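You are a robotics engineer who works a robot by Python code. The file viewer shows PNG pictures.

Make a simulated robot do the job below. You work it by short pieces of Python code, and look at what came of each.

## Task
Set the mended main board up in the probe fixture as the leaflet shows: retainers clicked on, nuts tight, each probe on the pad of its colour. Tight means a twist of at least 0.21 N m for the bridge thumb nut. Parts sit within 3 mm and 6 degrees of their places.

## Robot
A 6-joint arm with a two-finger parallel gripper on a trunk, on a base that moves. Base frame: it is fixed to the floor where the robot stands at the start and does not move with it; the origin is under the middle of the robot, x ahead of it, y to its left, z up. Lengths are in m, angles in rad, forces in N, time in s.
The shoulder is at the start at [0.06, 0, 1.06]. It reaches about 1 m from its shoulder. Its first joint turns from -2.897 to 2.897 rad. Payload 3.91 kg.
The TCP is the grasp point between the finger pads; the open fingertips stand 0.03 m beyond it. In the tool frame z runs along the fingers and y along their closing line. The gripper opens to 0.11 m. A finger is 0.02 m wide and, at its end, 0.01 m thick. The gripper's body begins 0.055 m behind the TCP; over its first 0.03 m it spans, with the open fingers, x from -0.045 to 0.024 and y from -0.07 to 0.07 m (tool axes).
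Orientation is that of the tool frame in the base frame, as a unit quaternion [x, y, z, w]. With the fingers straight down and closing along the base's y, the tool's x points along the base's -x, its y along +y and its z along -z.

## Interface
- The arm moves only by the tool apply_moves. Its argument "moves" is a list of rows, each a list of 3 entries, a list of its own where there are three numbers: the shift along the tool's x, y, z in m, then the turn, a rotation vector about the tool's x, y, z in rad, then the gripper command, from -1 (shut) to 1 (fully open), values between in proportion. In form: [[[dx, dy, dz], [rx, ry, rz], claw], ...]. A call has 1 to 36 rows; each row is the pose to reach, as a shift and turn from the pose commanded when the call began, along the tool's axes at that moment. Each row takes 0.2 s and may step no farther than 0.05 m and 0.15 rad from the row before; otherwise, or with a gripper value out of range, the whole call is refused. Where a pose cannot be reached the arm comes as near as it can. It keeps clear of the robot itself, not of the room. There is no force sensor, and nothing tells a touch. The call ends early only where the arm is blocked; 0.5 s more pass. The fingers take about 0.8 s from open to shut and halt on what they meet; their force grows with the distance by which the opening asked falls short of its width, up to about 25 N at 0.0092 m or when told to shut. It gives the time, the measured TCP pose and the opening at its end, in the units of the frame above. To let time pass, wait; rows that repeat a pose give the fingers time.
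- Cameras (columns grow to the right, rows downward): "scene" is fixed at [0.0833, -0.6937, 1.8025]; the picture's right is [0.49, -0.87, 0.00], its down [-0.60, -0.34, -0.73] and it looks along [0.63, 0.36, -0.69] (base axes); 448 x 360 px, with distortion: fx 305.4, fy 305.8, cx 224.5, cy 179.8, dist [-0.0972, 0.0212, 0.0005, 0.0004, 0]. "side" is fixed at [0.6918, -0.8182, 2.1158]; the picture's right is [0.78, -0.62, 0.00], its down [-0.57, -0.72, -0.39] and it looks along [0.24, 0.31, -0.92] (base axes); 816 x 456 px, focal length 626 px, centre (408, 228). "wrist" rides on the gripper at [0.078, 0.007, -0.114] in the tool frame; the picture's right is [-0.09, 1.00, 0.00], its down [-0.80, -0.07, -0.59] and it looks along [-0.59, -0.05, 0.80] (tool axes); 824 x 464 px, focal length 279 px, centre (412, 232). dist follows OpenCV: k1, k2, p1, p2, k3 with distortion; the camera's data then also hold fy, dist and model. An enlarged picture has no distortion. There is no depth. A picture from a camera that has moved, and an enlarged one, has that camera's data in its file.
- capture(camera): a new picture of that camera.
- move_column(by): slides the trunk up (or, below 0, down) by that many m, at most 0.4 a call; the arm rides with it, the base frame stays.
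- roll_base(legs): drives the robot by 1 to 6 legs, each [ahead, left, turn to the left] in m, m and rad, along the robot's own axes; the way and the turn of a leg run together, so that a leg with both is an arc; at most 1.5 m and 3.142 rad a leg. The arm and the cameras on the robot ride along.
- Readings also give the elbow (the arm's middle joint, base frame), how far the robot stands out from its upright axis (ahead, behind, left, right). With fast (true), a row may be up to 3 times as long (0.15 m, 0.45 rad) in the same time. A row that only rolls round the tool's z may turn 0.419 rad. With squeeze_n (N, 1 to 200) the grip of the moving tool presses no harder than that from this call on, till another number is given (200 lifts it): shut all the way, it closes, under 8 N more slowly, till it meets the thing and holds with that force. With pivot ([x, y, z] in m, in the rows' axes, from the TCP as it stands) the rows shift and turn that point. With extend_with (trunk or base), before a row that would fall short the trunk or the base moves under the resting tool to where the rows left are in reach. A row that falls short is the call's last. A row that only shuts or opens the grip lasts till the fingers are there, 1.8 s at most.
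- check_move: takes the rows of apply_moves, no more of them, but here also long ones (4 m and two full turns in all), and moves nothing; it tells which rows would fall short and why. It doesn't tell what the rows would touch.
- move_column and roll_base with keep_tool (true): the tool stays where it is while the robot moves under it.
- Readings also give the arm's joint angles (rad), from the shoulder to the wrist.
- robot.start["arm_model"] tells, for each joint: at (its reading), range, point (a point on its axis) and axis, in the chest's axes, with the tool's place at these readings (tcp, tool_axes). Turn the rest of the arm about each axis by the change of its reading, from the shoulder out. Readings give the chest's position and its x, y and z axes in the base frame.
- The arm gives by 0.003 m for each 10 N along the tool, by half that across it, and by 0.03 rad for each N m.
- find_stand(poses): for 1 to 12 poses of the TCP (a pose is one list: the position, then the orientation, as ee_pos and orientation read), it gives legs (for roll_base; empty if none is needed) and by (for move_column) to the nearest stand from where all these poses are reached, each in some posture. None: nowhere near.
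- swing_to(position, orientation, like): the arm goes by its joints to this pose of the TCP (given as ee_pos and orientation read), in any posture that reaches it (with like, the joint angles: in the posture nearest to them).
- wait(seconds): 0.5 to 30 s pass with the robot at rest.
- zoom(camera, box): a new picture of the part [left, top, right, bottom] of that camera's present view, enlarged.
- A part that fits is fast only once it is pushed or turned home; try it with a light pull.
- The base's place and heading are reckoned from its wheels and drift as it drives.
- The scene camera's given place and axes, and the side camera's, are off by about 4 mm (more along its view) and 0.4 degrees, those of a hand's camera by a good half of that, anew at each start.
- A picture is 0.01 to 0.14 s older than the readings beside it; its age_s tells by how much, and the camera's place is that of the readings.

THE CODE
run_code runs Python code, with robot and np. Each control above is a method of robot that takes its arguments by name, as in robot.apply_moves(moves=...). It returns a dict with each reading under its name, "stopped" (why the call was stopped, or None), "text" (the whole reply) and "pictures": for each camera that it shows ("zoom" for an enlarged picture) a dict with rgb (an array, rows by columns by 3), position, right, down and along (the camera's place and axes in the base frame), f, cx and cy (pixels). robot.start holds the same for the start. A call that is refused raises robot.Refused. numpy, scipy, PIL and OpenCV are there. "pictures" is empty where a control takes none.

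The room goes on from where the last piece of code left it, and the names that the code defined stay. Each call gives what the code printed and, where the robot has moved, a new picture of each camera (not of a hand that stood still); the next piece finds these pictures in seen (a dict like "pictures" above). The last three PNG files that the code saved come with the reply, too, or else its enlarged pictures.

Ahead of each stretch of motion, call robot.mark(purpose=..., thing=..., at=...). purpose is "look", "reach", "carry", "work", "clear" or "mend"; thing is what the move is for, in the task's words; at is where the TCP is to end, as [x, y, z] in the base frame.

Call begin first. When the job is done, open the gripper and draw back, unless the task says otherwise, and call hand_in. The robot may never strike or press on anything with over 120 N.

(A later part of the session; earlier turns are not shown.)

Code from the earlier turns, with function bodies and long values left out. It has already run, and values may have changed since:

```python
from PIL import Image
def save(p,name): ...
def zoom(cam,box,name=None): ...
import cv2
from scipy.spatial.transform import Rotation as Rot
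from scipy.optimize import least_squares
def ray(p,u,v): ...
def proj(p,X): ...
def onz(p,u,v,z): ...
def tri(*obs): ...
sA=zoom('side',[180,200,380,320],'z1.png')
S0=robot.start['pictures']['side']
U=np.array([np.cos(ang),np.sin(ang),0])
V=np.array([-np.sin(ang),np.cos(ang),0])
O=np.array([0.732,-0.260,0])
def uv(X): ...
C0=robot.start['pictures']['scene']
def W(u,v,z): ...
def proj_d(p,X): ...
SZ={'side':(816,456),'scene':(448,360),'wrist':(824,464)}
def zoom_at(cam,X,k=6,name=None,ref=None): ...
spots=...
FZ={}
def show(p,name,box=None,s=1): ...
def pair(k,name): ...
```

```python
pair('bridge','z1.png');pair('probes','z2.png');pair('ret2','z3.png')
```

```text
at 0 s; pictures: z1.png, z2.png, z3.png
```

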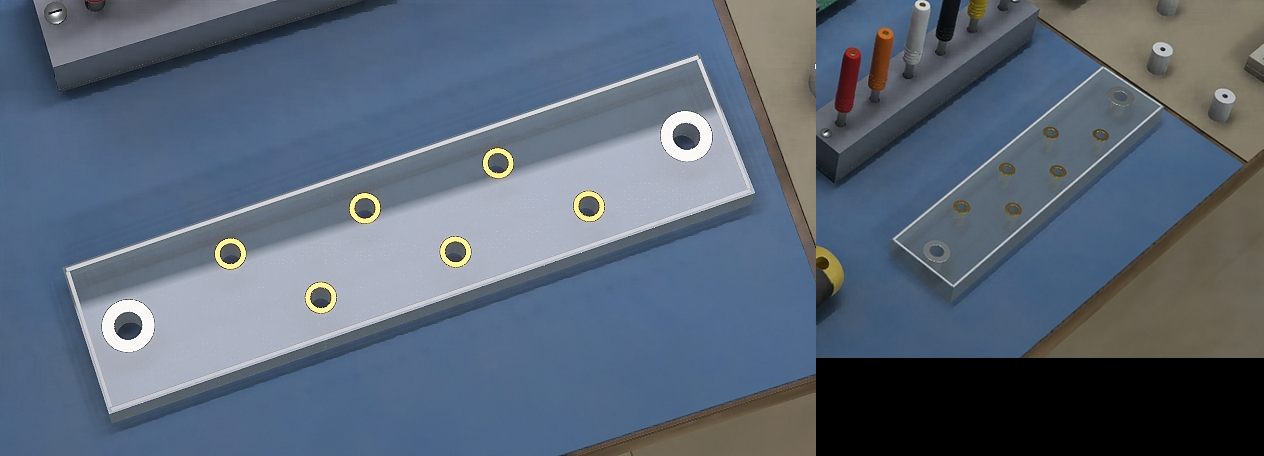

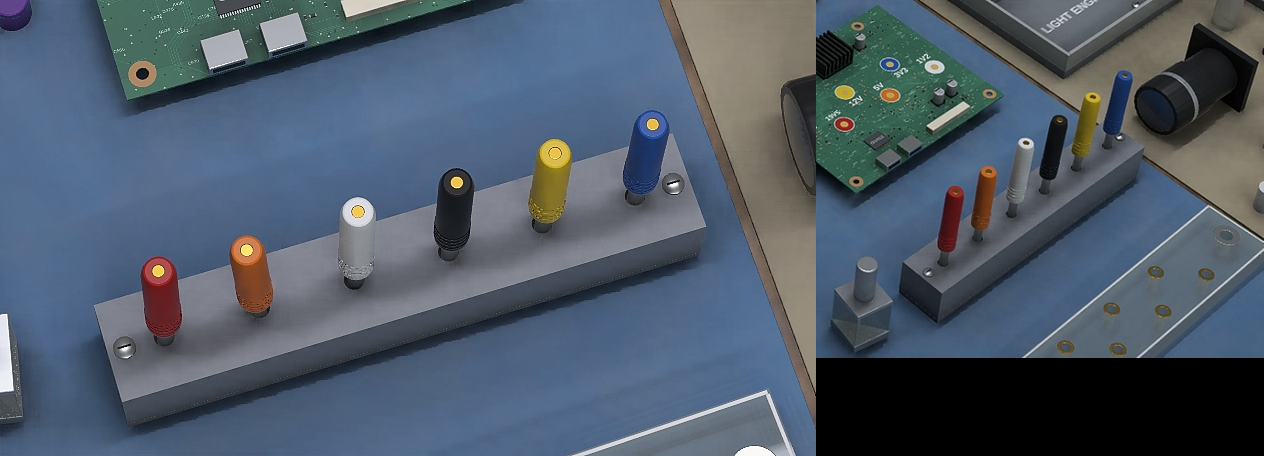

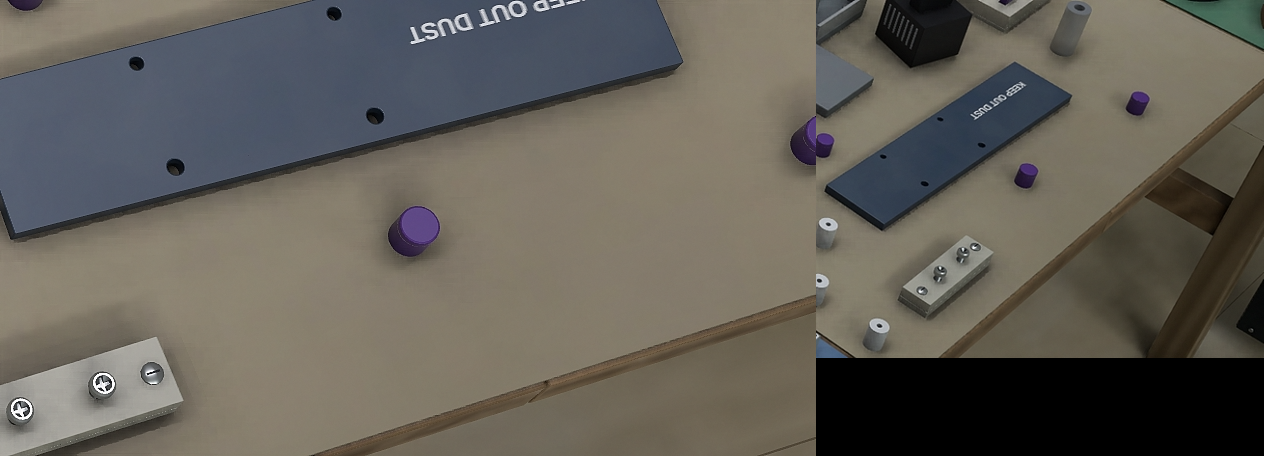

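```python
OBS=[] # (name, cam kind, picture, u, v)
def add(n,k,s=None,c=None,ss=1,cs=1,off=816):
    if s: OBS.append((n,'side',FZ['side',k],s[0]/ss,s[1]/ss))
    if c: OBS.append((n,'scene',FZ['scene',k],(c[0]-off)/cs,c[1]/cs))
add('sp1','sp123',(470,91),(1016.5,115.5));add('sp2','sp123',(354.5,219.5),(1006.5,174));add('sp3','sp123',(401,373.5),(1068.5,218.5))
add('sp0','plateBL',(267.5,154.5),(950,166.5))
add('sl0','ret1sl0',(405,152),(1013.5,139));add('ret1','ret1sl0',(434.5,300.5),(1052,199.5))
add('sl1','ret3sl1',(414.5,113.5),(1002.5,131));add('ret3','ret3sl1',(419,376.5),(1062,219.5));add('ret2','ret2',(419.5,225),(1028,170))
add('ret0','plateR',(722.5,175),(1168.5,110.5))
add('scrBL','plateBL',(292.5,278),(990,214.5));add('scrBR','plateR',(484,17),(1019,87));add('scrFR','plateR',(585,388.5),(1160,209.5));add('scrFL','nuts',(91,106),(842.5,180.5))
add('postL','plateBL',(309.5,381.5),(1063.5,198));add('postR','plateR',(460.5,129.5),(1071.5,83))
add('pinBL','plateBL',(402.5,250),(1054.5,164));add('pinBR','plateR',(297,70.5),(958,113.5));add('pinFR','plateR',(435,353.5),(1095.5,198));add('pinFL','nuts',None,(883,96))
OBS.append(('pinFL','side',sA,212,338))
add('nut0','nuts',(207,265.5),(944,227.5));add('nut1','nuts',(604,206.5),(1126.5,132.5))
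for n,s,c in [('brL',(128,325.5),(936.5,251.5)),('brR',(686,135.5),(1121,97.5)),('h_black',(230.5,253.5),(962,207)),('h_red',(320.5,297.5),(1013.5,209.5)),('h_yellow',(365,208),(1007,168.5)),('h_orange',(455.5,251.5),(1058,171.5)),('h_blue',(498,163),(1051,132.5)),('h_white',(589,206),(1101,134.5))]: add(n,'bridge',s,c)
for n,s,c in [('p_red',(158,271),(279,383)),('p_orange',(246.5,250),(345,343)),('p_white',(357.5,211.5),(420,286)),('p_black',(456.5,182.5),(487,240)),('p_yellow',(555,153),(554,194)),('p_blue',(652.5,124.5),(618,150)),('rackL',(124.5,348),(225,544)),('rackR',(673.5,183.5),(608,273))]: add(n,'probes',s,c,cs=2,off=0)
for n,s,c in [('bBL',(265,206),(181,347.5)),('bBR',(724.5,78),(407.5,211)),('bFL',(396,635.5),(404.5,524)),('bFR',(956,472.5),(673,347.5)),('d_black',(356,362.5),(289,403)),('d_red',(478.5,422),(381,409)),('d_yellow',(546,308),(382,345)),('d_orange',(669,367.5),(473.5,350)),('d_blue',(734.5,255),(472.5,288)),('d_white',(857.5,314),(563,293.5))]: add(n,'board',s,c,ss=1.5,cs=2,off=0)
groups={'sp':['sp0','sp1','sp2','sp3'],'ret':['ret0','ret1','ret2','ret3'],'sl':['sl0','sl1'],'scr':['scrBL','scrBR','scrFL','scrFR'],'post':['postL','postR'],'pin':['pinBL','pinBR','pinFL','pinFR'],'nut':['nut0','nut1'],
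 'br':['brL','brR']+['h_'+c for c in 'black red yellow orange blue white'.split()],'b':['bBL','bBR','bFL','bFR']+['d_'+c for c in 'black red yellow orange blue white'.split()],'p':['p_'+c for c in 'black red yellow orange blue white'.split()],'rack':['rackL','rackR']}
def pert(p,d):
    R=Rot.from_rotvec(d[3:6]).as_matrix(); q={k:p[k] for k in ('f','cx','cy')}
    q['position']=p['position']+d[:3]
    for k in ('right','down','along'): q[k]=R@p[k]
    return q
names=sorted({o[0] for o in OBS})
X0=np.array([tri(*[(o[2],o[3],o[4]) for o in OBS if o[0]==n])[0] for n in names])
def res(x):
    D={'side':x[:6],'scene':x[6:12]};P=dict(zip(names,x[12:].reshape(-1,3)));r=[]
    for n,c,p,u,v in OBS: r+=list((proj(pert(p,D[c]),P[n])-[u,v])/0.6)
    for c in D: r+=list(D[c][:3]/0.004)+list(D[c][3:]/0.006)
    for g in groups.values():
        z=np.array([P[n][2] for n in g]); r+=list((z-z.mean())/0.0002)
    return np.array(r)
sol=least_squares(res,np.r_[np.zeros(12),X0.ravel()],x_scale=0.001)
FD={'side':sol.x[:6],'scene':sol.x[6:12]};P0=dict(zip(names,sol.x[12:].reshape(-1,3)))
print(FD,np.sqrt(np.mean(sol.fun[:2*len(OBS)]**2))*0.6)
O=(P0['postL']+P0['postR'])/2;O[2]=0
d=P0['scrBR']+P0['scrFR']-P0['scrBL']-P0['scrFL'];ang=np.arctan2(d[1],d[0]);print(np.degrees(ang),O)
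U=np.array([np.cos(ang),np.sin(ang),0]);V=np.array([-np.sin(ang),np.cos(ang),0])
for n in names: print(n,P0[n],uv(P0[n]))
```

```text
{'side': array([ 0.0001,  0.0003, -0.0001, -0.0028, -0.0035,  0.0047]), 'scene': array([-0.0001, -0.0003,  0.0001, -0.0032,  0.    , -0.0051])} 0.25112584097186874
-20.76082572073992 [ 0.7341 -0.2649  0.    ]
bBL [ 0.9607 -0.2835  0.871 ] [0.2184 0.0629 0.871 ]
bBR [ 1.0703 -0.3251  0.871 ] [0.3358 0.0628 0.871 ]
bFL [ 0.9189 -0.393   0.871 ] [ 0.2183 -0.0543  0.871 ]
bFR [ 1.0492 -0.4422  0.871 ] [ 0.3575 -0.0541  0.871 ]
brL [ 0.8087 -0.5715  0.8709] [ 0.1784 -0.2603  0.8709]
brR [ 0.9965 -0.6369  0.871 ] [ 0.3772 -0.2548  0.871 ]
d_black [ 0.9534 -0.3307  0.871 ] [0.2284 0.0161 0.871 ]
d_blue [ 1.0427 -0.3644  0.871 ] [0.3239 0.0163 0.871 ]
d_orange [ 1.0119 -0.3782  0.871 ] [ 0.3    -0.0075  0.871 ]
d_red [ 0.9672 -0.3613  0.871 ] [ 0.2522 -0.0076  0.871 ]
d_white [ 1.0565 -0.3952  0.871 ] [ 0.3476 -0.0076  0.871 ]
d_yellow [ 0.9981 -0.3475  0.871 ] [0.2761 0.0163 0.871 ]
h_black [ 0.8503 -0.5734  0.871 ] [ 0.218  -0.2473  0.871 ]
h_blue [ 0.9404 -0.6047  0.8711] [ 0.3134 -0.2447  0.8711]
h_orange [ 0.91   -0.6194  0.871 ] [ 0.2902 -0.2692  0.871 ]
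h_red [ 0.8649 -0.6037  0.871 ] [ 0.2424 -0.2705  0.871 ]
h_white [ 0.9552 -0.6351  0.8711] [ 0.338  -0.2678  0.8711]
h_yellow [ 0.8954 -0.589   0.871 ] [ 0.2658 -0.2459  0.871 ]
nut0 [ 0.6025 -0.3657  0.8684] [-0.0873 -0.141   0.8684]
nut1 [ 0.7189 -0.4313  0.8685] [ 0.0448 -0.161   0.8685]
p_black [ 0.9617 -0.5153  0.9546] [ 0.3016 -0.1535  0.9546]
p_blue [ 1.025  -0.5393  0.9547] [ 0.3693 -0.1535  0.9547]
p_orange [ 0.8938 -0.4914  0.9547] [ 0.2296 -0.1552  0.9547]
p_red [ 0.867  -0.4794  0.9546] [ 0.2003 -0.1535  0.9546]
p_white [ 0.9302 -0.5032  0.9547] [ 0.2679 -0.1534  0.9547]
p_yellow [ 0.9935 -0.5273  0.9547] [ 0.3356 -0.1534  0.9547]
pinBL [ 0.69   -0.1863  0.9006] [-0.069   0.0578  0.9006]
pinBR [ 0.7992 -0.2274  0.9007] [0.0476 0.0581 0.9007]
pinFL [ 0.6479 -0.2954  0.9007] [-0.0698 -0.0592  0.9007]
pinFR [ 0.7781 -0.3448  0.9007] [ 0.0695 -0.0592  0.9007]
postL [ 0.6413 -0.2297  0.9425] [-0.0992 -0.0001  0.9425]
postR [ 0.8269 -0.3     0.9424] [0.0992 0.0001 0.9424]
rackL [ 0.8518 -0.4748  0.888 ] [ 0.1845 -0.1546  0.888 ]
rackR [ 1.036  -0.5445  0.888 ] [ 0.3814 -0.1545  0.888 ]
ret0 [ 0.8992 -0.3397  0.8689] [ 0.181  -0.0115  0.8689]
ret1 [ 1.2145 -0.6123  0.8688] [ 0.5724 -0.1546  0.8688]
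ret2 [ 1.2578 -0.7627  0.8688] [ 0.6662 -0.2799  0.8688]
ret3 [ 1.3939 -0.8268  0.8688] [ 0.8161 -0.2916  0.8688]
scrBL [ 0.6536 -0.1555  0.8695] [-0.114   0.0737  0.8695]
scrBR [ 0.8672 -0.2362  0.8695] [0.1143 0.074  0.8695]
scrFL [ 0.6008 -0.2944  0.8694] [-0.1142 -0.0748  0.8694]
scrFR [ 0.8142 -0.3755  0.8695] [ 0.1141 -0.0751  0.8695]
sl0 [ 1.2312 -0.5697  0.9009] [ 0.5729 -0.1089  0.9009]
sl1 [ 1.4474 -0.759   0.9009] [ 0.8422 -0.2092  0.9009]
sp0 [ 0.6714 -0.1108  0.8741] [-0.1133  0.1218  0.8741]
sp1 [ 1.1132 -0.6407  0.8741] [ 0.4877 -0.2171  0.8741]
sp2 [ 1.0514 -0.6505  0.874 ] [ 0.4334 -0.2481  0.874 ]
sp3 [ 1.0287 -0.7003  0.8741] [ 0.4298 -0.3027  0.8741]
at 0 s; pictures: none, as the robot has not moved
```

```python
W0=robot.start['pictures']['wrist']
def proj_many(p,X):
    X=X-np.array(p['position']); z=X@p['along']; x=X@p['right']/z; y=X@p['down']/z
    ok=z>0.01
    if 'dist' in p:
        k1,k2,p1,p2,k3=p['dist']; r2=x*x+y*y; s=1+k1*r2+k2*r2*r2; x,y=x*s,y*s; ok&=r2<1.5
    return np.where(ok,p['cx']+p['f']*x,-10),np.where(ok,p['cy']+p['f']*y,-10)
uu,vv=np.meshgrid(np.arange(-1.3,1.3,0.005),np.arange(0.5,-1.5,-0.005))
G=O+uu[...,None]*U+vv[...,None]*V
ims=[]
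for p in (S0,C0,W0):
    a,b=proj_many(p,G); im=cv2.remap(p['rgb'].astype('uint8'),a.astype('float32'),b.astype('float32'),cv2.INTER_LINEAR)
    for (u,v) in [(-0.78,-0.013),(-0.6,-0.55),(-0.25,-0.76),(0.2,-0.64)]:
        cv2.circle(im,(int((u+1.3)/.005),int((0.5-v)/.005)),56,(255,0,0),1)
    cv2.rectangle(im,(int((-0.16+1.3)/.005),int((0.5-0.35)/.005)),(519,int((0.5+0.345)/.005)),(0,255,0),1)
    ims.append(im)
Image.fromarray(np.hstack(ims)).save('z1.png')
z=zoom('wrist',[0,0,412,464],'z2.png')
# leaflet lean
X,e=tri((S0,166,65),(C0,149.5,139));print(uv(X),e)
def Rdown(yaw): # yaw: direction (base frame) in which the hand camera looks = tool -x
    c,s=np.cos(yaw),np.sin(yaw); return np.array([[-c,-s,0],[-s,c,0],[0,0,-1.]])
H=ang+np.pi/2
def pose(X,yaw): return list(map(float,X))+list(map(float,Rot.from_matrix(Rdown(yaw)).as_quat()))
ps=[pose(P0[n]+[0,0,dz],H) for n in ('sp0','sl1','ret3','sp3','h_orange','nut0') for dz in (0.01,0.12)]
print(robot.find_stand(poses=ps))
```

```text
[-0.0529  0.3401  1.096 ] [0.01967807244062273, 0.01967807244062286]
{'stopped': None, 'text': 'legs: [[0.75, -0.825, 0.0], [0.0, 0.0, 0.262]]\nby: -0.1', 'legs': [[0.75, -0.825, 0.0], [0.0, 0.0, 0.262]], 'by': -0.1, 'pictures': {}}
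at 0 s; pictures: scene, wrist, side, z1.png, z2.png
```

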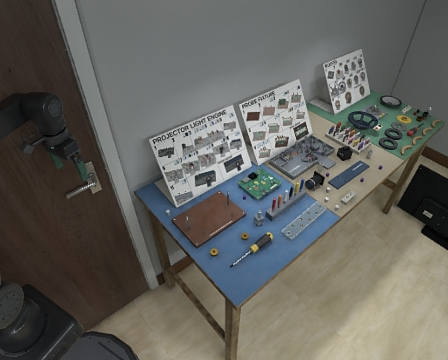

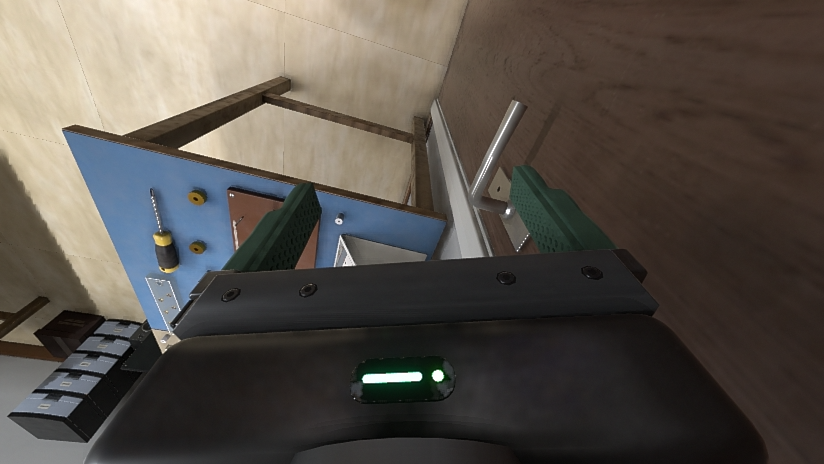

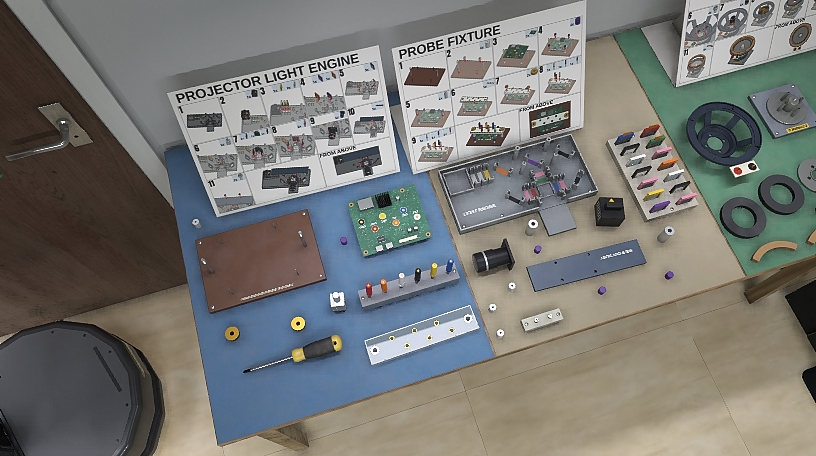

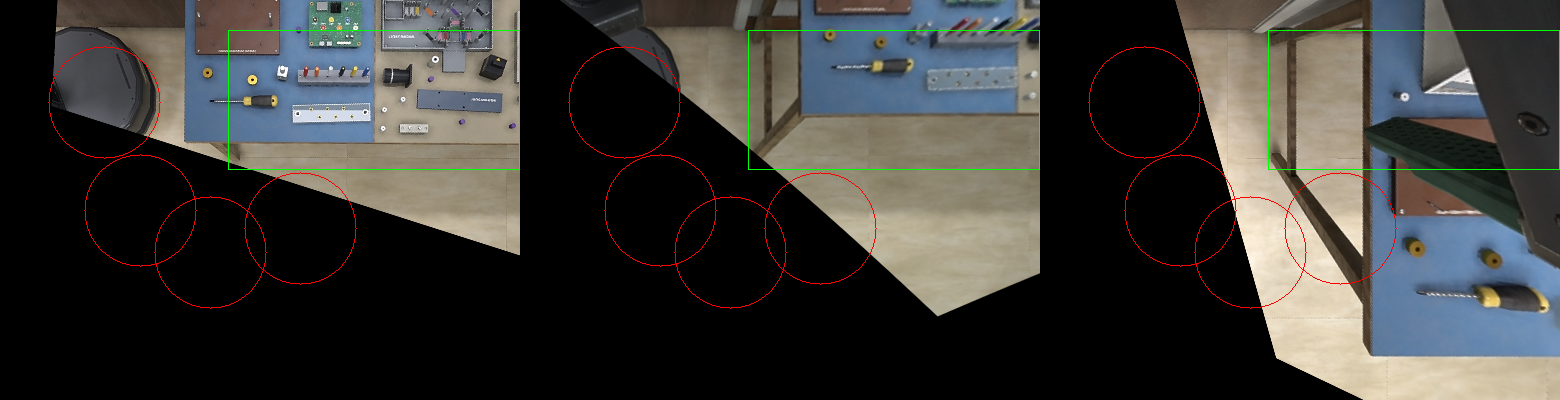

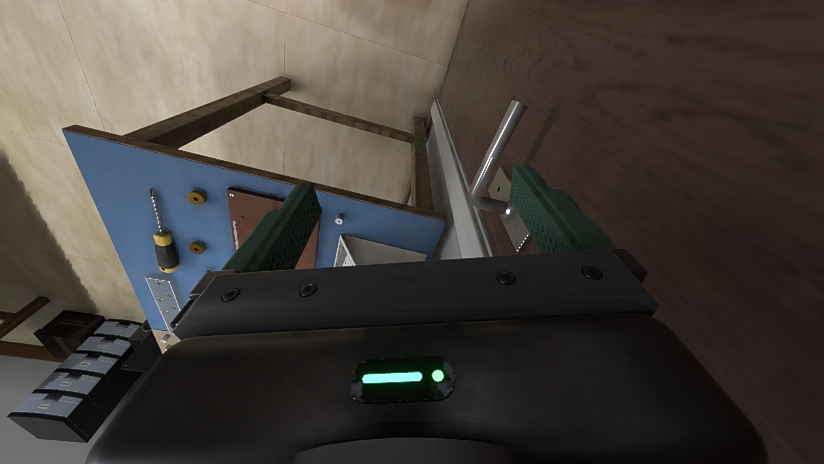

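```python
AM=robot.start['arm_model']
def fk(q):
    R=np.eye(3);t=np.zeros(3);J=[]
    for i in range(7):
        a=np.array(AM['axis'][i],float)
        if np.linalg.norm(a)<.5: J.append(None);continue
        a/=np.linalg.norm(a);p=np.array(AM['point'][i]);Ri=Rot.from_rotvec(a*(q[i]-AM['at'][i])).as_matrix()
        J.append(R@p+t)
        t=R@(p-Ri@p)+t;R=R@Ri
    return R@np.array(AM['tcp'])+t,R@np.array(AM['tool_axes']).T,J
def ik(X,R,q0):
    idx=[0,1,3,4,5,6];lo=np.array([AM['range'][i][0] for i in idx]);hi=np.array([AM['range'][i][1] for i in idx])
    def f(x):
        q=np.zeros(7);q[idx]=x;p,Rr,_=fk(q);return np.r_[p-X,0.3*Rot.from_matrix(Rr@R.T).as_rotvec()]
    s=least_squares(f,np.clip(np.array(q0)[idx],lo+1e-3,hi-1e-3),bounds=(lo,hi));q=np.zeros(7);q[idx]=s.x
    return q,np.linalg.norm(s.fun)
for su,sv in [(0.2,-0.62),(0.2,-0.58),(0.22,-0.56)]:
    print('stand',su,sv)
    for n in ('sp0','sl1','ret3','sp3','h_orange','pinBL','postL'):
        for dz in (0.012,0.10):
            p=uv(P0[n]);X=np.array([p[1]-sv,-(p[0]-su),p[2]+dz-1.06])
            q,e=ik(X,Rdown(0),AM['at']);print('  ',n,dz,np.round(q,2),round(e,4))
p0=np.array(robot.start['ee_pos']);R0=Rot.from_quat(robot.start['orientation']).as_matrix()
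for r in (0.70,0.74,0.76,0.78):
    X=np.array([0.06+r*np.cos(-0.3),r*np.sin(-0.3),0.89])
    print(r,robot.check_move(moves=[[list(map(float,R0.T@(X-p0))),[0,0,0],1]])['text'])
```

```text
stand 0.2 -0.62
   sp0 0.012 [-0.52  1.33  0.    0.44 -0.    1.37  0.52] 0.0
   sp0 0.1 [-0.52  1.24  0.    0.38 -0.    1.52  0.52] 0.0
   sl1 0.012 [ 0.98  1.24  0.    0.56 -0.    1.34 -0.98] 0.0
   sl1 0.1 [ 0.98  1.15  0.    0.48 -0.    1.5  -0.98] 0.0
   ret3 0.012 [ 1.06  1.13  0.    0.9  -0.    1.12 -1.06] 0.0
   ret3 0.1 [ 1.06  1.02  0.    0.85 -0.    1.27 -1.06] 0.0
   sp3 0.012 [ 0.54  0.64  0.    2.02 -0.    0.48 -0.54] 0.0
   sp3 0.1 [ 0.54  0.41  0.    1.97 -0.    0.76 -0.54] 0.0
   h_orange 0.012 [ 0.08  0.62  0.    2.14 -0.    0.39 -0.08] 0.0
   h_orange 0.1 [ 0.08  0.35  0.    2.08 -0.    0.71 -0.08] 0.0
   pinBL 0.012 [-0.51  1.09  0.    0.88 -0.    1.17  0.51] 0.0
   pinBL 0.1 [-0.51  0.99  0.    0.81 -0.    1.34  0.51] 0.0
   postL 0.012 [-0.59  0.96  0.    1.03  0.    1.16  0.59] 0.0
   postL 0.1 [-0.59  0.86  0.    0.94  0.    1.34  0.59] 0.0
stand 0.2 -0.58
   sp0 0.012 [-0.55  1.22  0.    0.68 -0.    1.24  0.55] 0.0
   sp0 0.1 [-0.55  1.12  0.    0.62 -0.    1.39  0.55] 0.0
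   sl1 0.012 [ 1.03  1.18  0.    0.67 -0.    1.28 -1.03] 0.0
   sl1 0.1 [ 1.03  1.1   0.    0.6  -0.    1.44 -1.03] 0.0
   ret3 0.012 [ 1.12  1.1   0.    0.96 -0.    1.08 -1.12] 0.0
   ret3 0.1 [ 1.12  0.98  0.    0.92 -0.    1.23 -1.12] 0.0
   sp3 0.012 [ 0.6   0.62  0.    2.1  -0.    0.42 -0.6 ] 0.0
   sp3 0.1 [ 0.6   0.36  0.    2.05 -0.    0.73 -0.6 ] 0.0
   h_orange 0.012 [ 0.1   0.59  0.    2.24 -0.    0.31 -0.1 ] 0.0
   h_orange 0.1 [ 0.1   0.28  0.    2.18 -0.    0.68 -0.1 ] 0.0
   pinBL 0.012 [-0.54  1.02  0.    1.04 -0.    1.09  0.54] 0.0
   pinBL 0.1 [-0.54  0.91  0.    0.98 -0.    1.26  0.54] 0.0
   postL 0.012 [-0.63  0.89  0.    1.17  0.    1.09  0.63] 0.0
   postL 0.1 [-0.63  0.78  0.    1.09  0.    1.27  0.63] 0.0
stand 0.22 -0.56
   sp0 0.012 [-0.58  1.2   0.    0.72  0.    1.22  0.58] 0.0
   sp0 0.1 [-0.58  1.1   0.    0.67  0.    1.37  0.58] 0.0
   sl1 0.012 [ 1.04  1.12  0.    0.82 -0.    1.21 -1.04] 0.0
   sl1 0.1 [ 1.04  1.02  0.    0.75 -0.    1.37 -1.04] 0.0
   ret3 0.012 [ 1.13  1.05  0.    1.07 -0.    1.02 -1.13] 0.0
   ret3 0.1 [ 1.13  0.93  0.    1.03 -0.    1.18 -1.13] 0.0
   sp3 0.012 [ 0.59  0.59  0.    2.18 -0.    0.37 -0.59] 0.0
   sp3 0.1 [ 0.59  0.31  0.    2.12 -0.    0.71 -0.59] 0.0
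   h_orange 0.012 [ 0.02  0.57  0.    2.32 -0.    0.25 -0.02] 0.0
   h_orange 0.1 [ 0.02  0.23  0.    2.25 -0.    0.66 -0.02] 0.0
   pinBL 0.012 [-0.58  1.    0.    1.08  0.    1.07  0.58] 0.0
   pinBL 0.1 [-0.58  0.89  0.    1.02  0.    1.24  0.58] 0.0
   postL 0.012 [-0.68  0.87  0.    1.19  0.    1.07  0.68] 0.0
   postL 0.1 [-0.68  0.77  0.    1.11  0.    1.26  0.68] 0.0
0.7 every row is in reach
0.74 every row is in reach
0.76 every row is in reach
0.78 every row is in reach
at 0 s; pictures: scene, wrist, side
```

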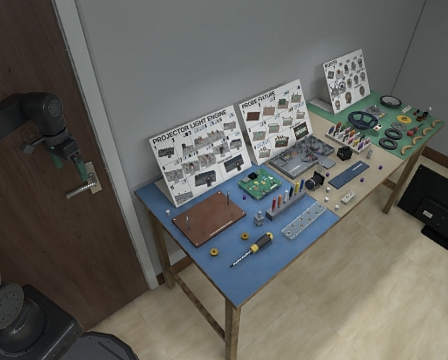

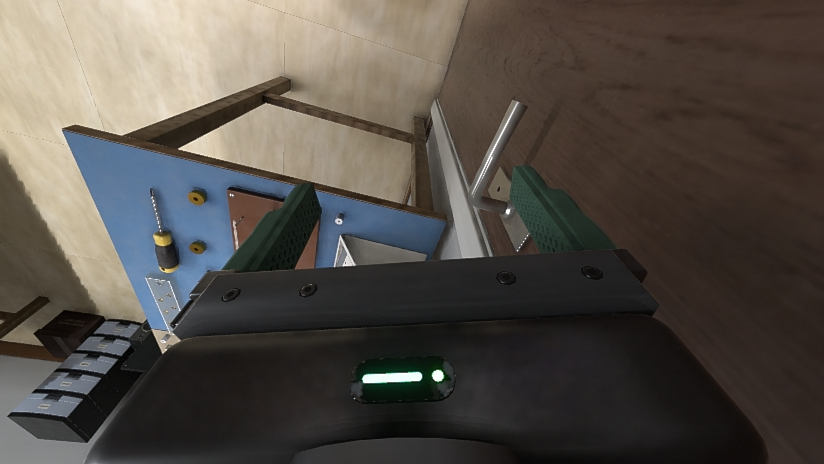

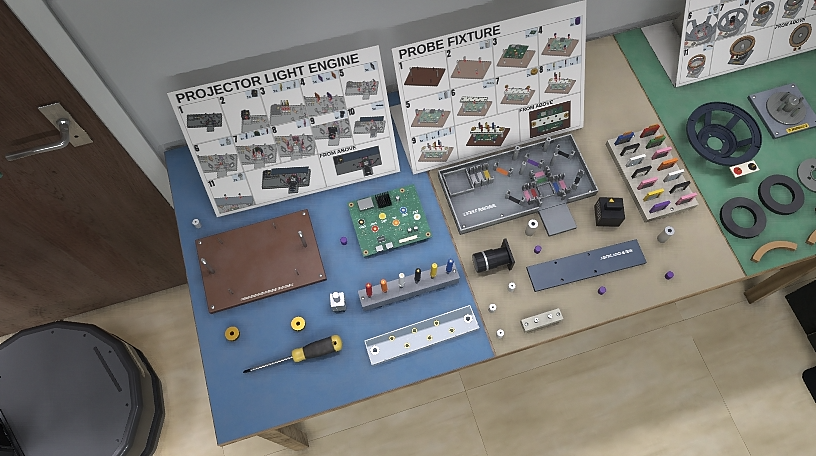

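```python
def leg_to(cur,goal):
    x,y,h=cur; dx,dy=goal[0]-x,goal[1]-y; th=goal[2]-h
    b=np.array([np.cos(h)*dx+np.sin(h)*dy,-np.sin(h)*dx+np.cos(h)*dy])
    if abs(th)<1e-6: return [float(b[0]),float(b[1]),0.]
    M=np.array([[np.sin(th),-(1-np.cos(th))],[1-np.cos(th),np.sin(th)]])/th
    a=np.linalg.solve(M,b); return [float(a[0]),float(a[1]),float(th)]
m=W(-0.12,-0.73,0);e=W(0.2,-0.60,0)
l1=leg_to(robot.start['robot x, y, heading'],(m[0],m[1],H));print(l1,m,e,H)
robot.mark(purpose='reach',thing='first spacer',at=[float(x) for x in P0['sp0']+[0,0,0.012]])
r=robot.roll_base(legs=[l1]);print(r['text'])
```

```text
[-0.22702379242458612, -1.0126926152136428, 1.21245156253526] [ 0.3631 -0.9049  0.    ] [ 0.7084 -0.8968  0.    ] 1.20845156253526
time: 5.2
ee_pos: [0.4698, -0.4495, 1.2076]
orientation: [-0.568, 0.823, 0.001, 0.0]
gripper_width: 0.1098
joint angles: [-0.316, 0.195, 0.0, 1.456, 0.0, 1.491, 0.316]
elbow: [0.3875, -0.8022, 1.4922]
trunk travel left (down, up): [-0.475, 0.065]
robot x, y, heading: [0.3684, -0.8918, 1.212]
stands out: [0.497, 0.28, 0.28, 0.28]
chest position: [0.3649, -0.8928, 1.06]
chest axes: [[0.3545, 0.935, -0.0004], [-0.935, 0.3545, 0.0003], [0.0005, 0.0003, 1.0]]
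cut short: leg 1
at 5 s; pictures: scene, wrist, side
```

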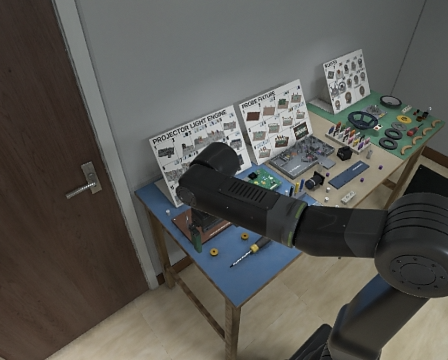

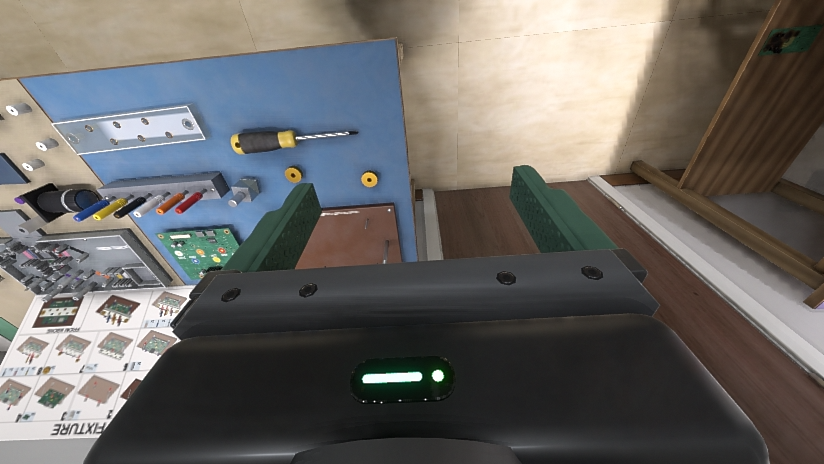

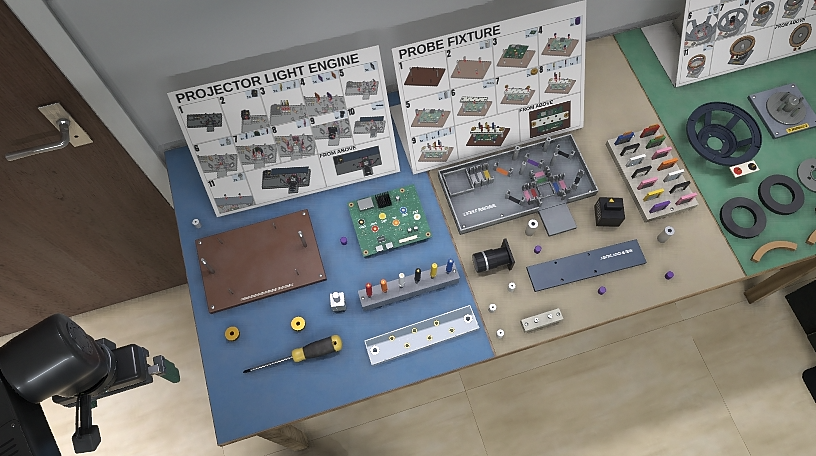

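```python
print({k:v for k,v in r.items() if k not in('pictures','text')})
W1=seen['wrist']
print(uv(np.array([0.3684,-0.8918,0])),uv(np.array(r['ee_pos'])))
# where the wrist picture puts known parts against the fixed cameras
for n in ('nut0','nut1','brL','brR','sp3','sp2'): print(n,proj(W1,P0[n]))
show(W0,'z1.png',box=(0,200,260,464),s=3)
z=zoom('scene',[224,180,448,360],'z2.png')
```

```text
{'stopped': None, 'time': 5.2, 'ee_pos': [0.4698, -0.4495, 1.2076], 'orientation': [-0.568, 0.823, 0.001, 0.0], 'gripper_width': 0.1098, 'joint angles': [-0.316, 0.195, 0.0, 1.456, 0.0, 1.491, 0.316], 'elbow': [0.3875, -0.8022, 1.4922], 'trunk travel left (down, up)': [-0.475, 0.065], 'robot x, y, heading': [0.3684, -0.8918, 1.212], 'stands out': [0.497, 0.28, 0.28, 0.28], 'chest position': [0.3649, -0.8928, 1.06], 'chest axes': [[0.3545, 0.935, -0.0004], [-0.935, 0.3545, 0.0003], [0.0005, 0.0003, 1.0]], 'cut short': 'leg 1'}
[-0.1197 -0.7159  0.    ] [-0.1817 -0.2663  1.2076]
nut0 [365.0573 176.1843]
nut1 [287.9585 171.7747]
brL [180.8268 119.8865]
brR [ 63.8951 134.8511]
sp3 [  2.5011 106.3314]
sp2 [ 32.9003 142.7354]
at 5 s; pictures: z1.png, z2.png
```

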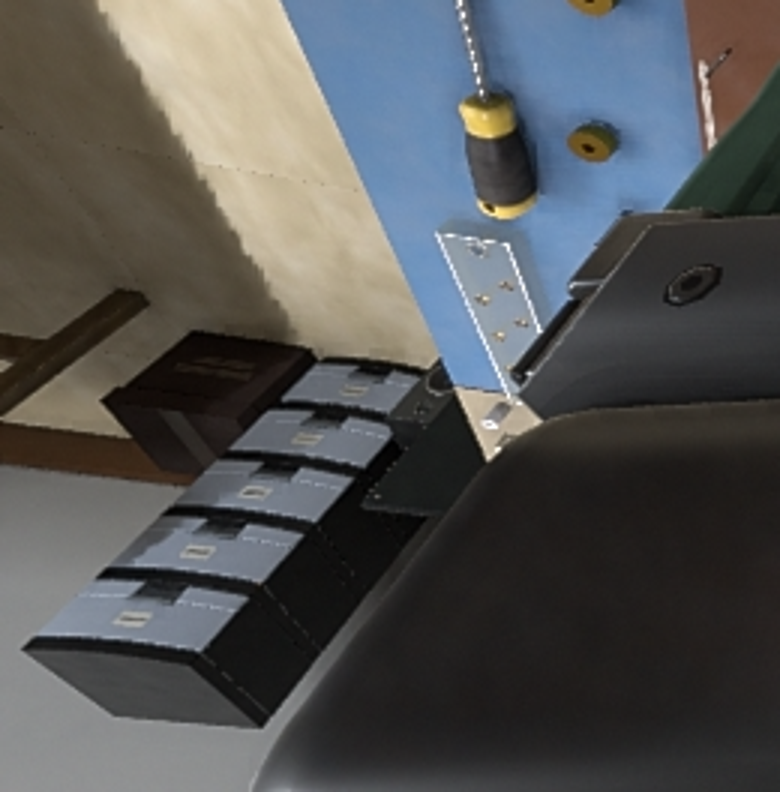

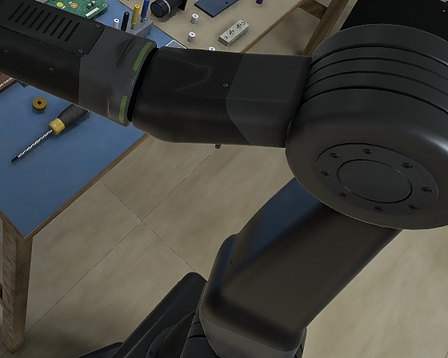

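```python
ob={'nut0':(370,179.5),'nut1':(293.5,175),'brL':(187.5,123.5),'sp3':(12.5,110),'sp2':(41,146)}
def T2(t,X): # fixed-camera frame -> odometry frame
    Rz=Rot.from_rotvec([0,0,t[2]]).as_matrix(); return (np.asarray(X)-O)@Rz.T+O+np.array([t[0],t[1],t[3]])
s=least_squares(lambda t:np.r_[np.concatenate([proj(W1,T2(t,P0[n]))-ob[n] for n in ob]),t[3]/0.004],np.zeros(4));print(s.x,s.fun)
e=T2(s.x,W(0.2,-0.60,0));l2=leg_to(r['robot x, y, heading'],(e[0],e[1],H+s.x[2]));print(l2)
r=robot.roll_base(legs=[l2]);print(r['text'])
```

```text
[-0.0038  0.009  -0.0017 -0.0012] [-0.2155 -0.2006 -0.0303 -0.151   0.6918  0.2424 -0.6642  0.1717  0.2215 -0.0438 -0.2895]
[0.12226981530117449, -0.3120921892647079, -0.00521260134601409]
time: 7.8
ee_pos: [0.8114, -0.4511, 1.2063]
orientation: [-0.564, 0.826, 0.0, -0.001]
gripper_width: 0.1098
joint angles: [-0.316, 0.195, 0.0, 1.456, 0.0, 1.491, 0.316]
elbow: [0.7265, -0.8014, 1.4872]
trunk travel left (down, up): [-0.475, 0.065]
robot x, y, heading: [0.7008, -0.8946, 1.2]
stands out: [0.497, 0.28, 0.28, 0.28]
chest position: [0.7025, -0.8946, 1.0604]
chest axes: [[0.3625, 0.932, -0.0005], [-0.932, 0.3625, -0.0001], [0.0001, 0.0005, 1.0]]
at 8 s; pictures: scene, wrist, side
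```

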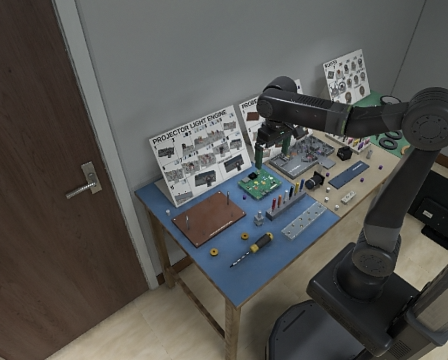

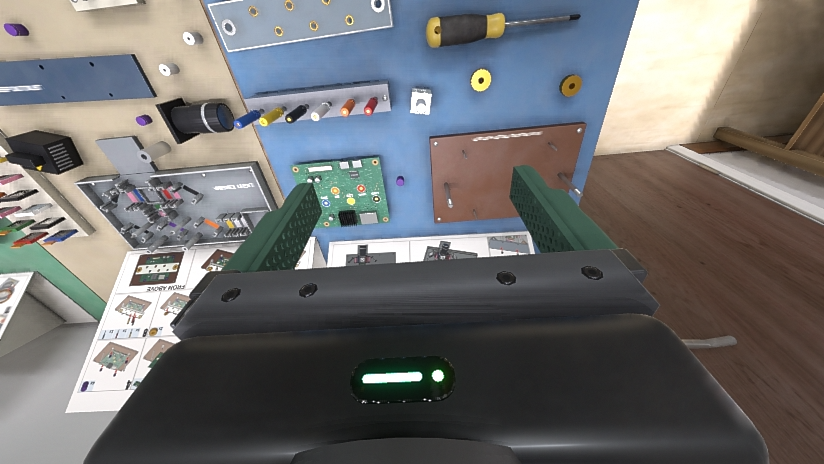

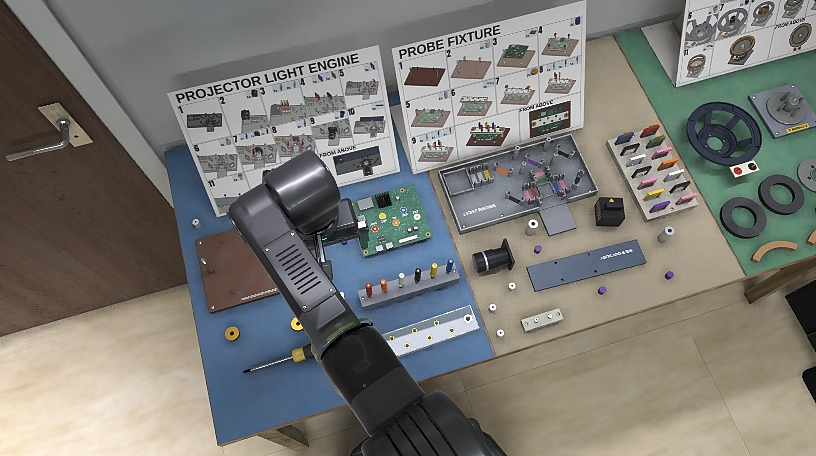

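```python
from scipy.ndimage import map_coordinates, gaussian_filter
from PIL import ImageDraw
W2=seen['wrist'];r2=r
ob={'nut0':(571,84),'nut1':(481.5,79),'brL':(378.5,4),'brR':(228.5,27),'sp2':(189,38),'sp1':(163.5,69.5),'scrBR':(439,218.5),'scrFR':(435.5,142),'scrFL':(580.5,127.5),'ret2':(10,29)}
s=least_squares(lambda t:np.r_[np.concatenate([proj(W2,T2(t,P0[n]))-ob[n] for n in ob]),t[3]/0.004],np.zeros(4));print(s.x,s.fun.round(1))
t2=s.x
def fit_circle(p,X,r0,win=None,n=72,arc=None,it=3,dbg=None,sig=1.0,pol=0):
    """horizontal circle near X with radius near r0 -> centre (same z), radius, rms, share of rays kept"""
    img=gaussian_filter(p['rgb'].astype(float),(sig,sig,0));X=np.array(X,float);r=r0;win=win or 0.35*r0
    th=np.linspace(0,2*np.pi,n,endpoint=False) if arc is None else np.linspace(arc[0],arc[1],n)
    for k in range(it):
        rr=r+np.linspace(-win,win,61);D=np.stack([np.cos(th),np.sin(th),0*th],1)
        Q=X+rr[None,:,None]*D[:,None,:];uvp=proj(p,Q)-0.5
        S=np.stack([map_coordinates(img[...,c],[uvp[...,1],uvp[...,0]],order=1,mode='nearest') for c in range(3)],-1)
        G=np.gradient(S,axis=1);g=np.linalg.norm(G,axis=2) if pol==0 else np.maximum(pol*G.sum(2),0)
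        j=np.clip(g.argmax(1),1,59);i=np.arange(n);a,b,c=g[i,j-1],g[i,j],g[i,j+1]
        dj=np.clip(0.5*(a-c)/np.minimum(a-2*b+c,-1e-9),-1,1);re=rr[j]+dj*(rr[1]-rr[0])
        E=X[:2]+re[:,None]*D[:,:2];w=np.sqrt(np.minimum(b/(np.median(b)+1e-9),1))
        px=np.linalg.norm(X-p['position'])/p['f']
        f=lambda x:(np.linalg.norm(E-x[:2],axis=1)-x[2])*w/px
        so=least_squares(f,[X[0],X[1],r],loss='cauchy',f_scale=0.7,x_scale=1e-4)
        X[:2]=so.x[:2];r=so.x[2];win=max(win*0.5,3*px)
    e=np.abs(so.fun);return X,r,float(np.median(e)),float((e<1).mean())
def draw(p,circles=(),pts=(),lines=(),name=None,s=1,box=None):
    im=Image.fromarray(p['rgb'].astype('uint8'))
    if s!=1: im=im.resize((int(im.width*s),int(im.height*s)),Image.BICUBIC)
    d=ImageDraw.Draw(im);th=np.linspace(0,2*np.pi,25)
    for X,rad in circles:
        q=proj(p,np.array(X)+rad*np.stack([np.cos(th),np.sin(th),0*th],1))*s
        for a in q: d.ellipse([a[0]-1.2,a[1]-1.2,a[0]+0.2,a[1]+0.2],fill=(255,0,0))
    for X in pts:
        a=proj(p,X)*s-0.5;d.line([a[0]-4,a[1],a[0]+4,a[1]],fill=(0,255,255));d.line([a[0],a[1]-4,a[0],a[1]+4],fill=(0,255,255))
    for A,B in lines:
        a=proj(p,A)*s-0.5;b=proj(p,B)*s-0.5;d.line([*a,*b],fill=(255,255,0))
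    if box: im=im.crop([int(b*s) for b in box])
    if name: im.save(name)
    return im
def crop_at(p,X,circles=(),pts=(),half=50,s=2):
    c=proj(p,X);return draw(p,circles,pts,s=s,box=(c[0]-half,c[1]-half,c[0]+half,c[1]+half))
def sheet(ims,name,cols=6):
    w=max(i.width for i in ims);h=max(i.height for i in ims);rows=(len(ims)+cols-1)//cols
    im=Image.new('RGB',(w*min(cols,len(ims)),h*rows))
    for k,i in enumerate(ims): im.paste(i,((k%cols)*w,(k//cols)*h))
    im.save(name)
RAD={'sp':0.007,'ret':0.007,'sl':0.010,'nut':0.015,'brL':0.009,'brR':0.009,'h_':0.0053,'d_':0.0075,'bB':0.005,'bF':0.005,'scr':0.0039}
def rad_of(n):
    for k in RAD:
        if n.startswith(k): return RAD[k]
ims=[];WZ2={}
for n in ['nut0','nut1','brR','h_black','h_yellow','h_blue','h_white','sp2','sp1','ret0','ret1','ret2','sl0','scrBR','scrFR','scrFL','d_black','d_red','d_yellow','d_orange','d_blue','bBL','bFL','bFR']:
    X=T2(t2,P0[n]);p=zoom_at('wrist',X,ref=W2);WZ2[n]=p
    c,rad,e,k=fit_circle(p,X,rad_of(n),win=0.0025);print(n,(c-X)[:2]*1000,round(rad*1000,2),round(e,2),k)
    ims.append(crop_at(p,c,[(c,rad)],half=66,s=1.5));WZ2[n]=(p,c,rad)
sheet(ims,'z1.png')
```

```text
[-0.0055  0.0086  0.0018 -0.0018] [ 0.8  0.4 -0.4 -0.  -0.7 -2.  -0.3 -0.4 -0.2 -0.   1.1 -0.   0.4 -0.2  0.4  0.8 -1.   1.4  0.1  0.7 -0.4]
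nut0 [0.0857 2.6018] 13.96 0.4 0.9583333333333334
nut1 [0.5392 2.0089] 14.0 0.49 1.0
brR [0.4766 1.0042] 8.74 0.14 1.0
h_black [1.4319 0.9347] 4.35 0.62 0.6111111111111112
h_yellow [0.0928 0.3845] 4.32 0.68 0.6527777777777778
h_blue [0.1961 0.2782] 4.29 0.57 0.6388888888888888
h_white [0.3242 1.1164] 5.19 0.17 1.0
sp2 [0.7253 0.5879] 6.97 0.08 1.0
sp1 [0.6771 0.6053] 6.98 0.08 1.0
ret0 [1.3552 2.3138] 6.84 0.3 0.8472222222222222
ret1 [0.9484 0.491 ] 6.86 0.21 0.9027777777777778
ret2 [-0.0514  0.4504] 6.85 0.16 0.9166666666666666
sl0 [0.4815 0.4185] 9.94 0.16 0.9722222222222222
scrBR [1.1336 0.9602] 1.51 0.48 0.8472222222222222
scrFR [0.626  0.5149] 2.07 0.43 0.75
scrFL [0.7409 1.0547] 1.91 0.64 0.7638888888888888
d_black [1.4048 2.0643] 6.77 0.13 1.0
d_red [1.3123 1.7596] 6.78 0.19 0.8055555555555556
d_yellow [1.374  1.7394] 7.6 0.14 1.0
d_orange [1.2918 1.5606] 7.59 0.16 0.9722222222222222
d_blue [1.386  1.6295] 7.55 0.38 0.6111111111111112
bBL [0.167  1.3192] 3.64 0.99 0.5
bFL [-0.8888 -0.7766] 5.17 0.98 0.5277777777777778
bFR [-0.104   0.2325] 3.63 0.94 0.5138888888888888
at 8 s; pictures: z1.png
```

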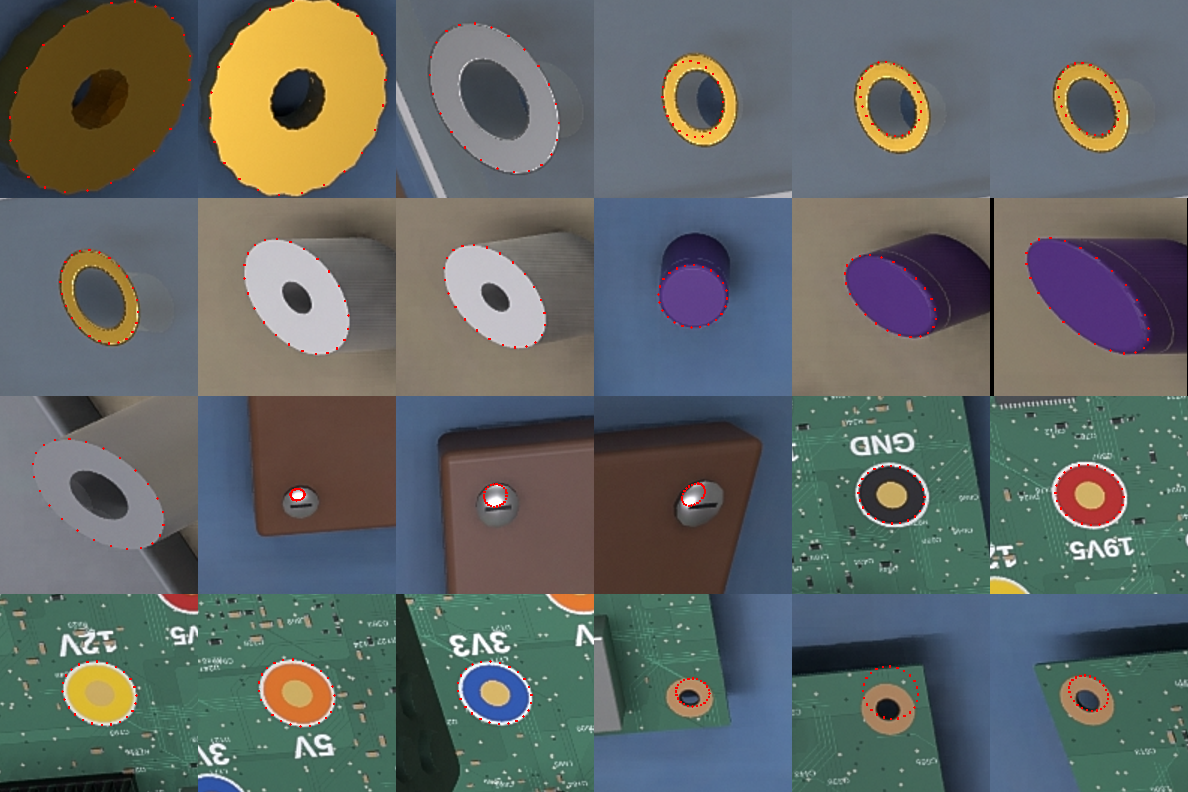

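```python
def coarse(p,X,r0,rng=0.003,pol=0,arc=None,sig=1.2,step=None):
    img=gaussian_filter(p['rgb'].astype(float),(sig,sig,0));X=np.array(X,float)
    px=np.linalg.norm(X-p['position'])/p['f'];step=step or max(px*0.8,rng/25)
    th=np.linspace(0,2*np.pi,48,endpoint=False) if arc is None else np.linspace(arc[0],arc[1],48)
    D=np.stack([np.cos(th),np.sin(th),0*th],1);g=np.arange(-rng,rng+1e-9,step);gx,gy=np.meshgrid(g,g)
    C=X+np.stack([gx.ravel(),gy.ravel(),0*gx.ravel()],1);dr=max(step,1.2*px);S=[]
    for rr in (r0-dr,r0+dr):
        q=proj(p,C[:,None,:]+rr*D[None])-0.5
        S.append(np.stack([map_coordinates(img[...,c],[q[...,1],q[...,0]],order=1,mode='nearest') for c in range(3)],-1))
    G=S[1]-S[0];sc=np.sqrt(np.linalg.norm(G,axis=2) if pol==0 else np.maximum(pol*G.sum(2),0)).mean(1)
    return C[sc.argmax()]
def find(p,X,r0,rng=0.003,pol=0,arc=None,win=None):
    c=coarse(p,X,r0,rng,pol,arc);px=np.linalg.norm(c-p['position'])/p['f']
    return fit_circle(p,c,r0,win=win or max(0.0004,2.2*px),arc=arc,pol=pol,it=2)
RAD={'sp':(0.007,0),'ret':(0.0069,0),'sl':(0.010,0),'nut':(0.014,0),'brL':(0.00875,0),'brR':(0.00875,0),'h_':(0.0052,0),'d_':(0.0076,-1),'bB':(0.005,0),'bF':(0.005,0),'scr':(0.0038,0)}
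# refine the fixed cameras' clicks
OB=[];ims=[]
for n,c,p,u,v in OBS:
    rp=rad_of(n)
    if rp and not n.startswith('scr') and c=='side':
        X=onz(p,u,v,P0[n][2]);cc,rad,e,k=find(p,X,rp[0]*0.995,0.001,rp[1]);q=proj(p,cc)
        ims.append(crop_at(p,cc,[(cc,rad)],half=45,s=1.5))
        if k>0.7 and np.hypot(*(q-[u,v]))<2: OB.append((n,c,p,*q,0.3));continue
        print('kept click',n,q-[u,v],k)
    OB.append((n,c,p,u,v,0.6 if not n.startswith(('pin','scr','post')) else 1.0))
sheet(ims,'z1.png',9)
ims=[]
for n,(p,c,rad) in WZ2.items():
    if n.startswith('scr'): continue
    rp=rad_of(n);cc,rad,e,k=find(p,c,rp[0],0.003,rp[1]);ims.append(crop_at(p,cc,[(cc,rad)],half=66,s=1.3));print(n,round(rad*1000,2),round(e,2),round(k,2))
    if k>0.75: OB.append((n,'w2',p,*proj(p,cc),0.4))
sheet(ims,'z2.png',7)
```

```text
kept click h_white [0.0213 0.3946] 0.6666666666666666
nut0 13.96 0.43 0.96
nut1 14.0 0.49 0.99
brR 8.74 0.13 1.0
h_black 5.12 0.1 1.0
h_yellow 5.13 0.11 1.0
h_blue 5.14 0.13 1.0
h_white 5.19 0.2 1.0
sp2 6.97 0.08 1.0
sp1 6.98 0.08 1.0
ret0 6.84 0.26 0.86
ret1 6.86 0.19 0.89
ret2 6.86 0.16 0.9
sl0 9.93 0.15 0.99
d_black 7.62 0.15 1.0
d_red 7.59 0.13 1.0
d_yellow 7.6 0.13 1.0
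d_orange 7.6 0.15 1.0
d_blue 7.62 0.17 1.0
bBL 5.02 0.17 1.0
bFL 5.04 0.13 1.0
bFR 5.04 0.12 1.0
at 8 s; pictures: z1.png, z2.png
```

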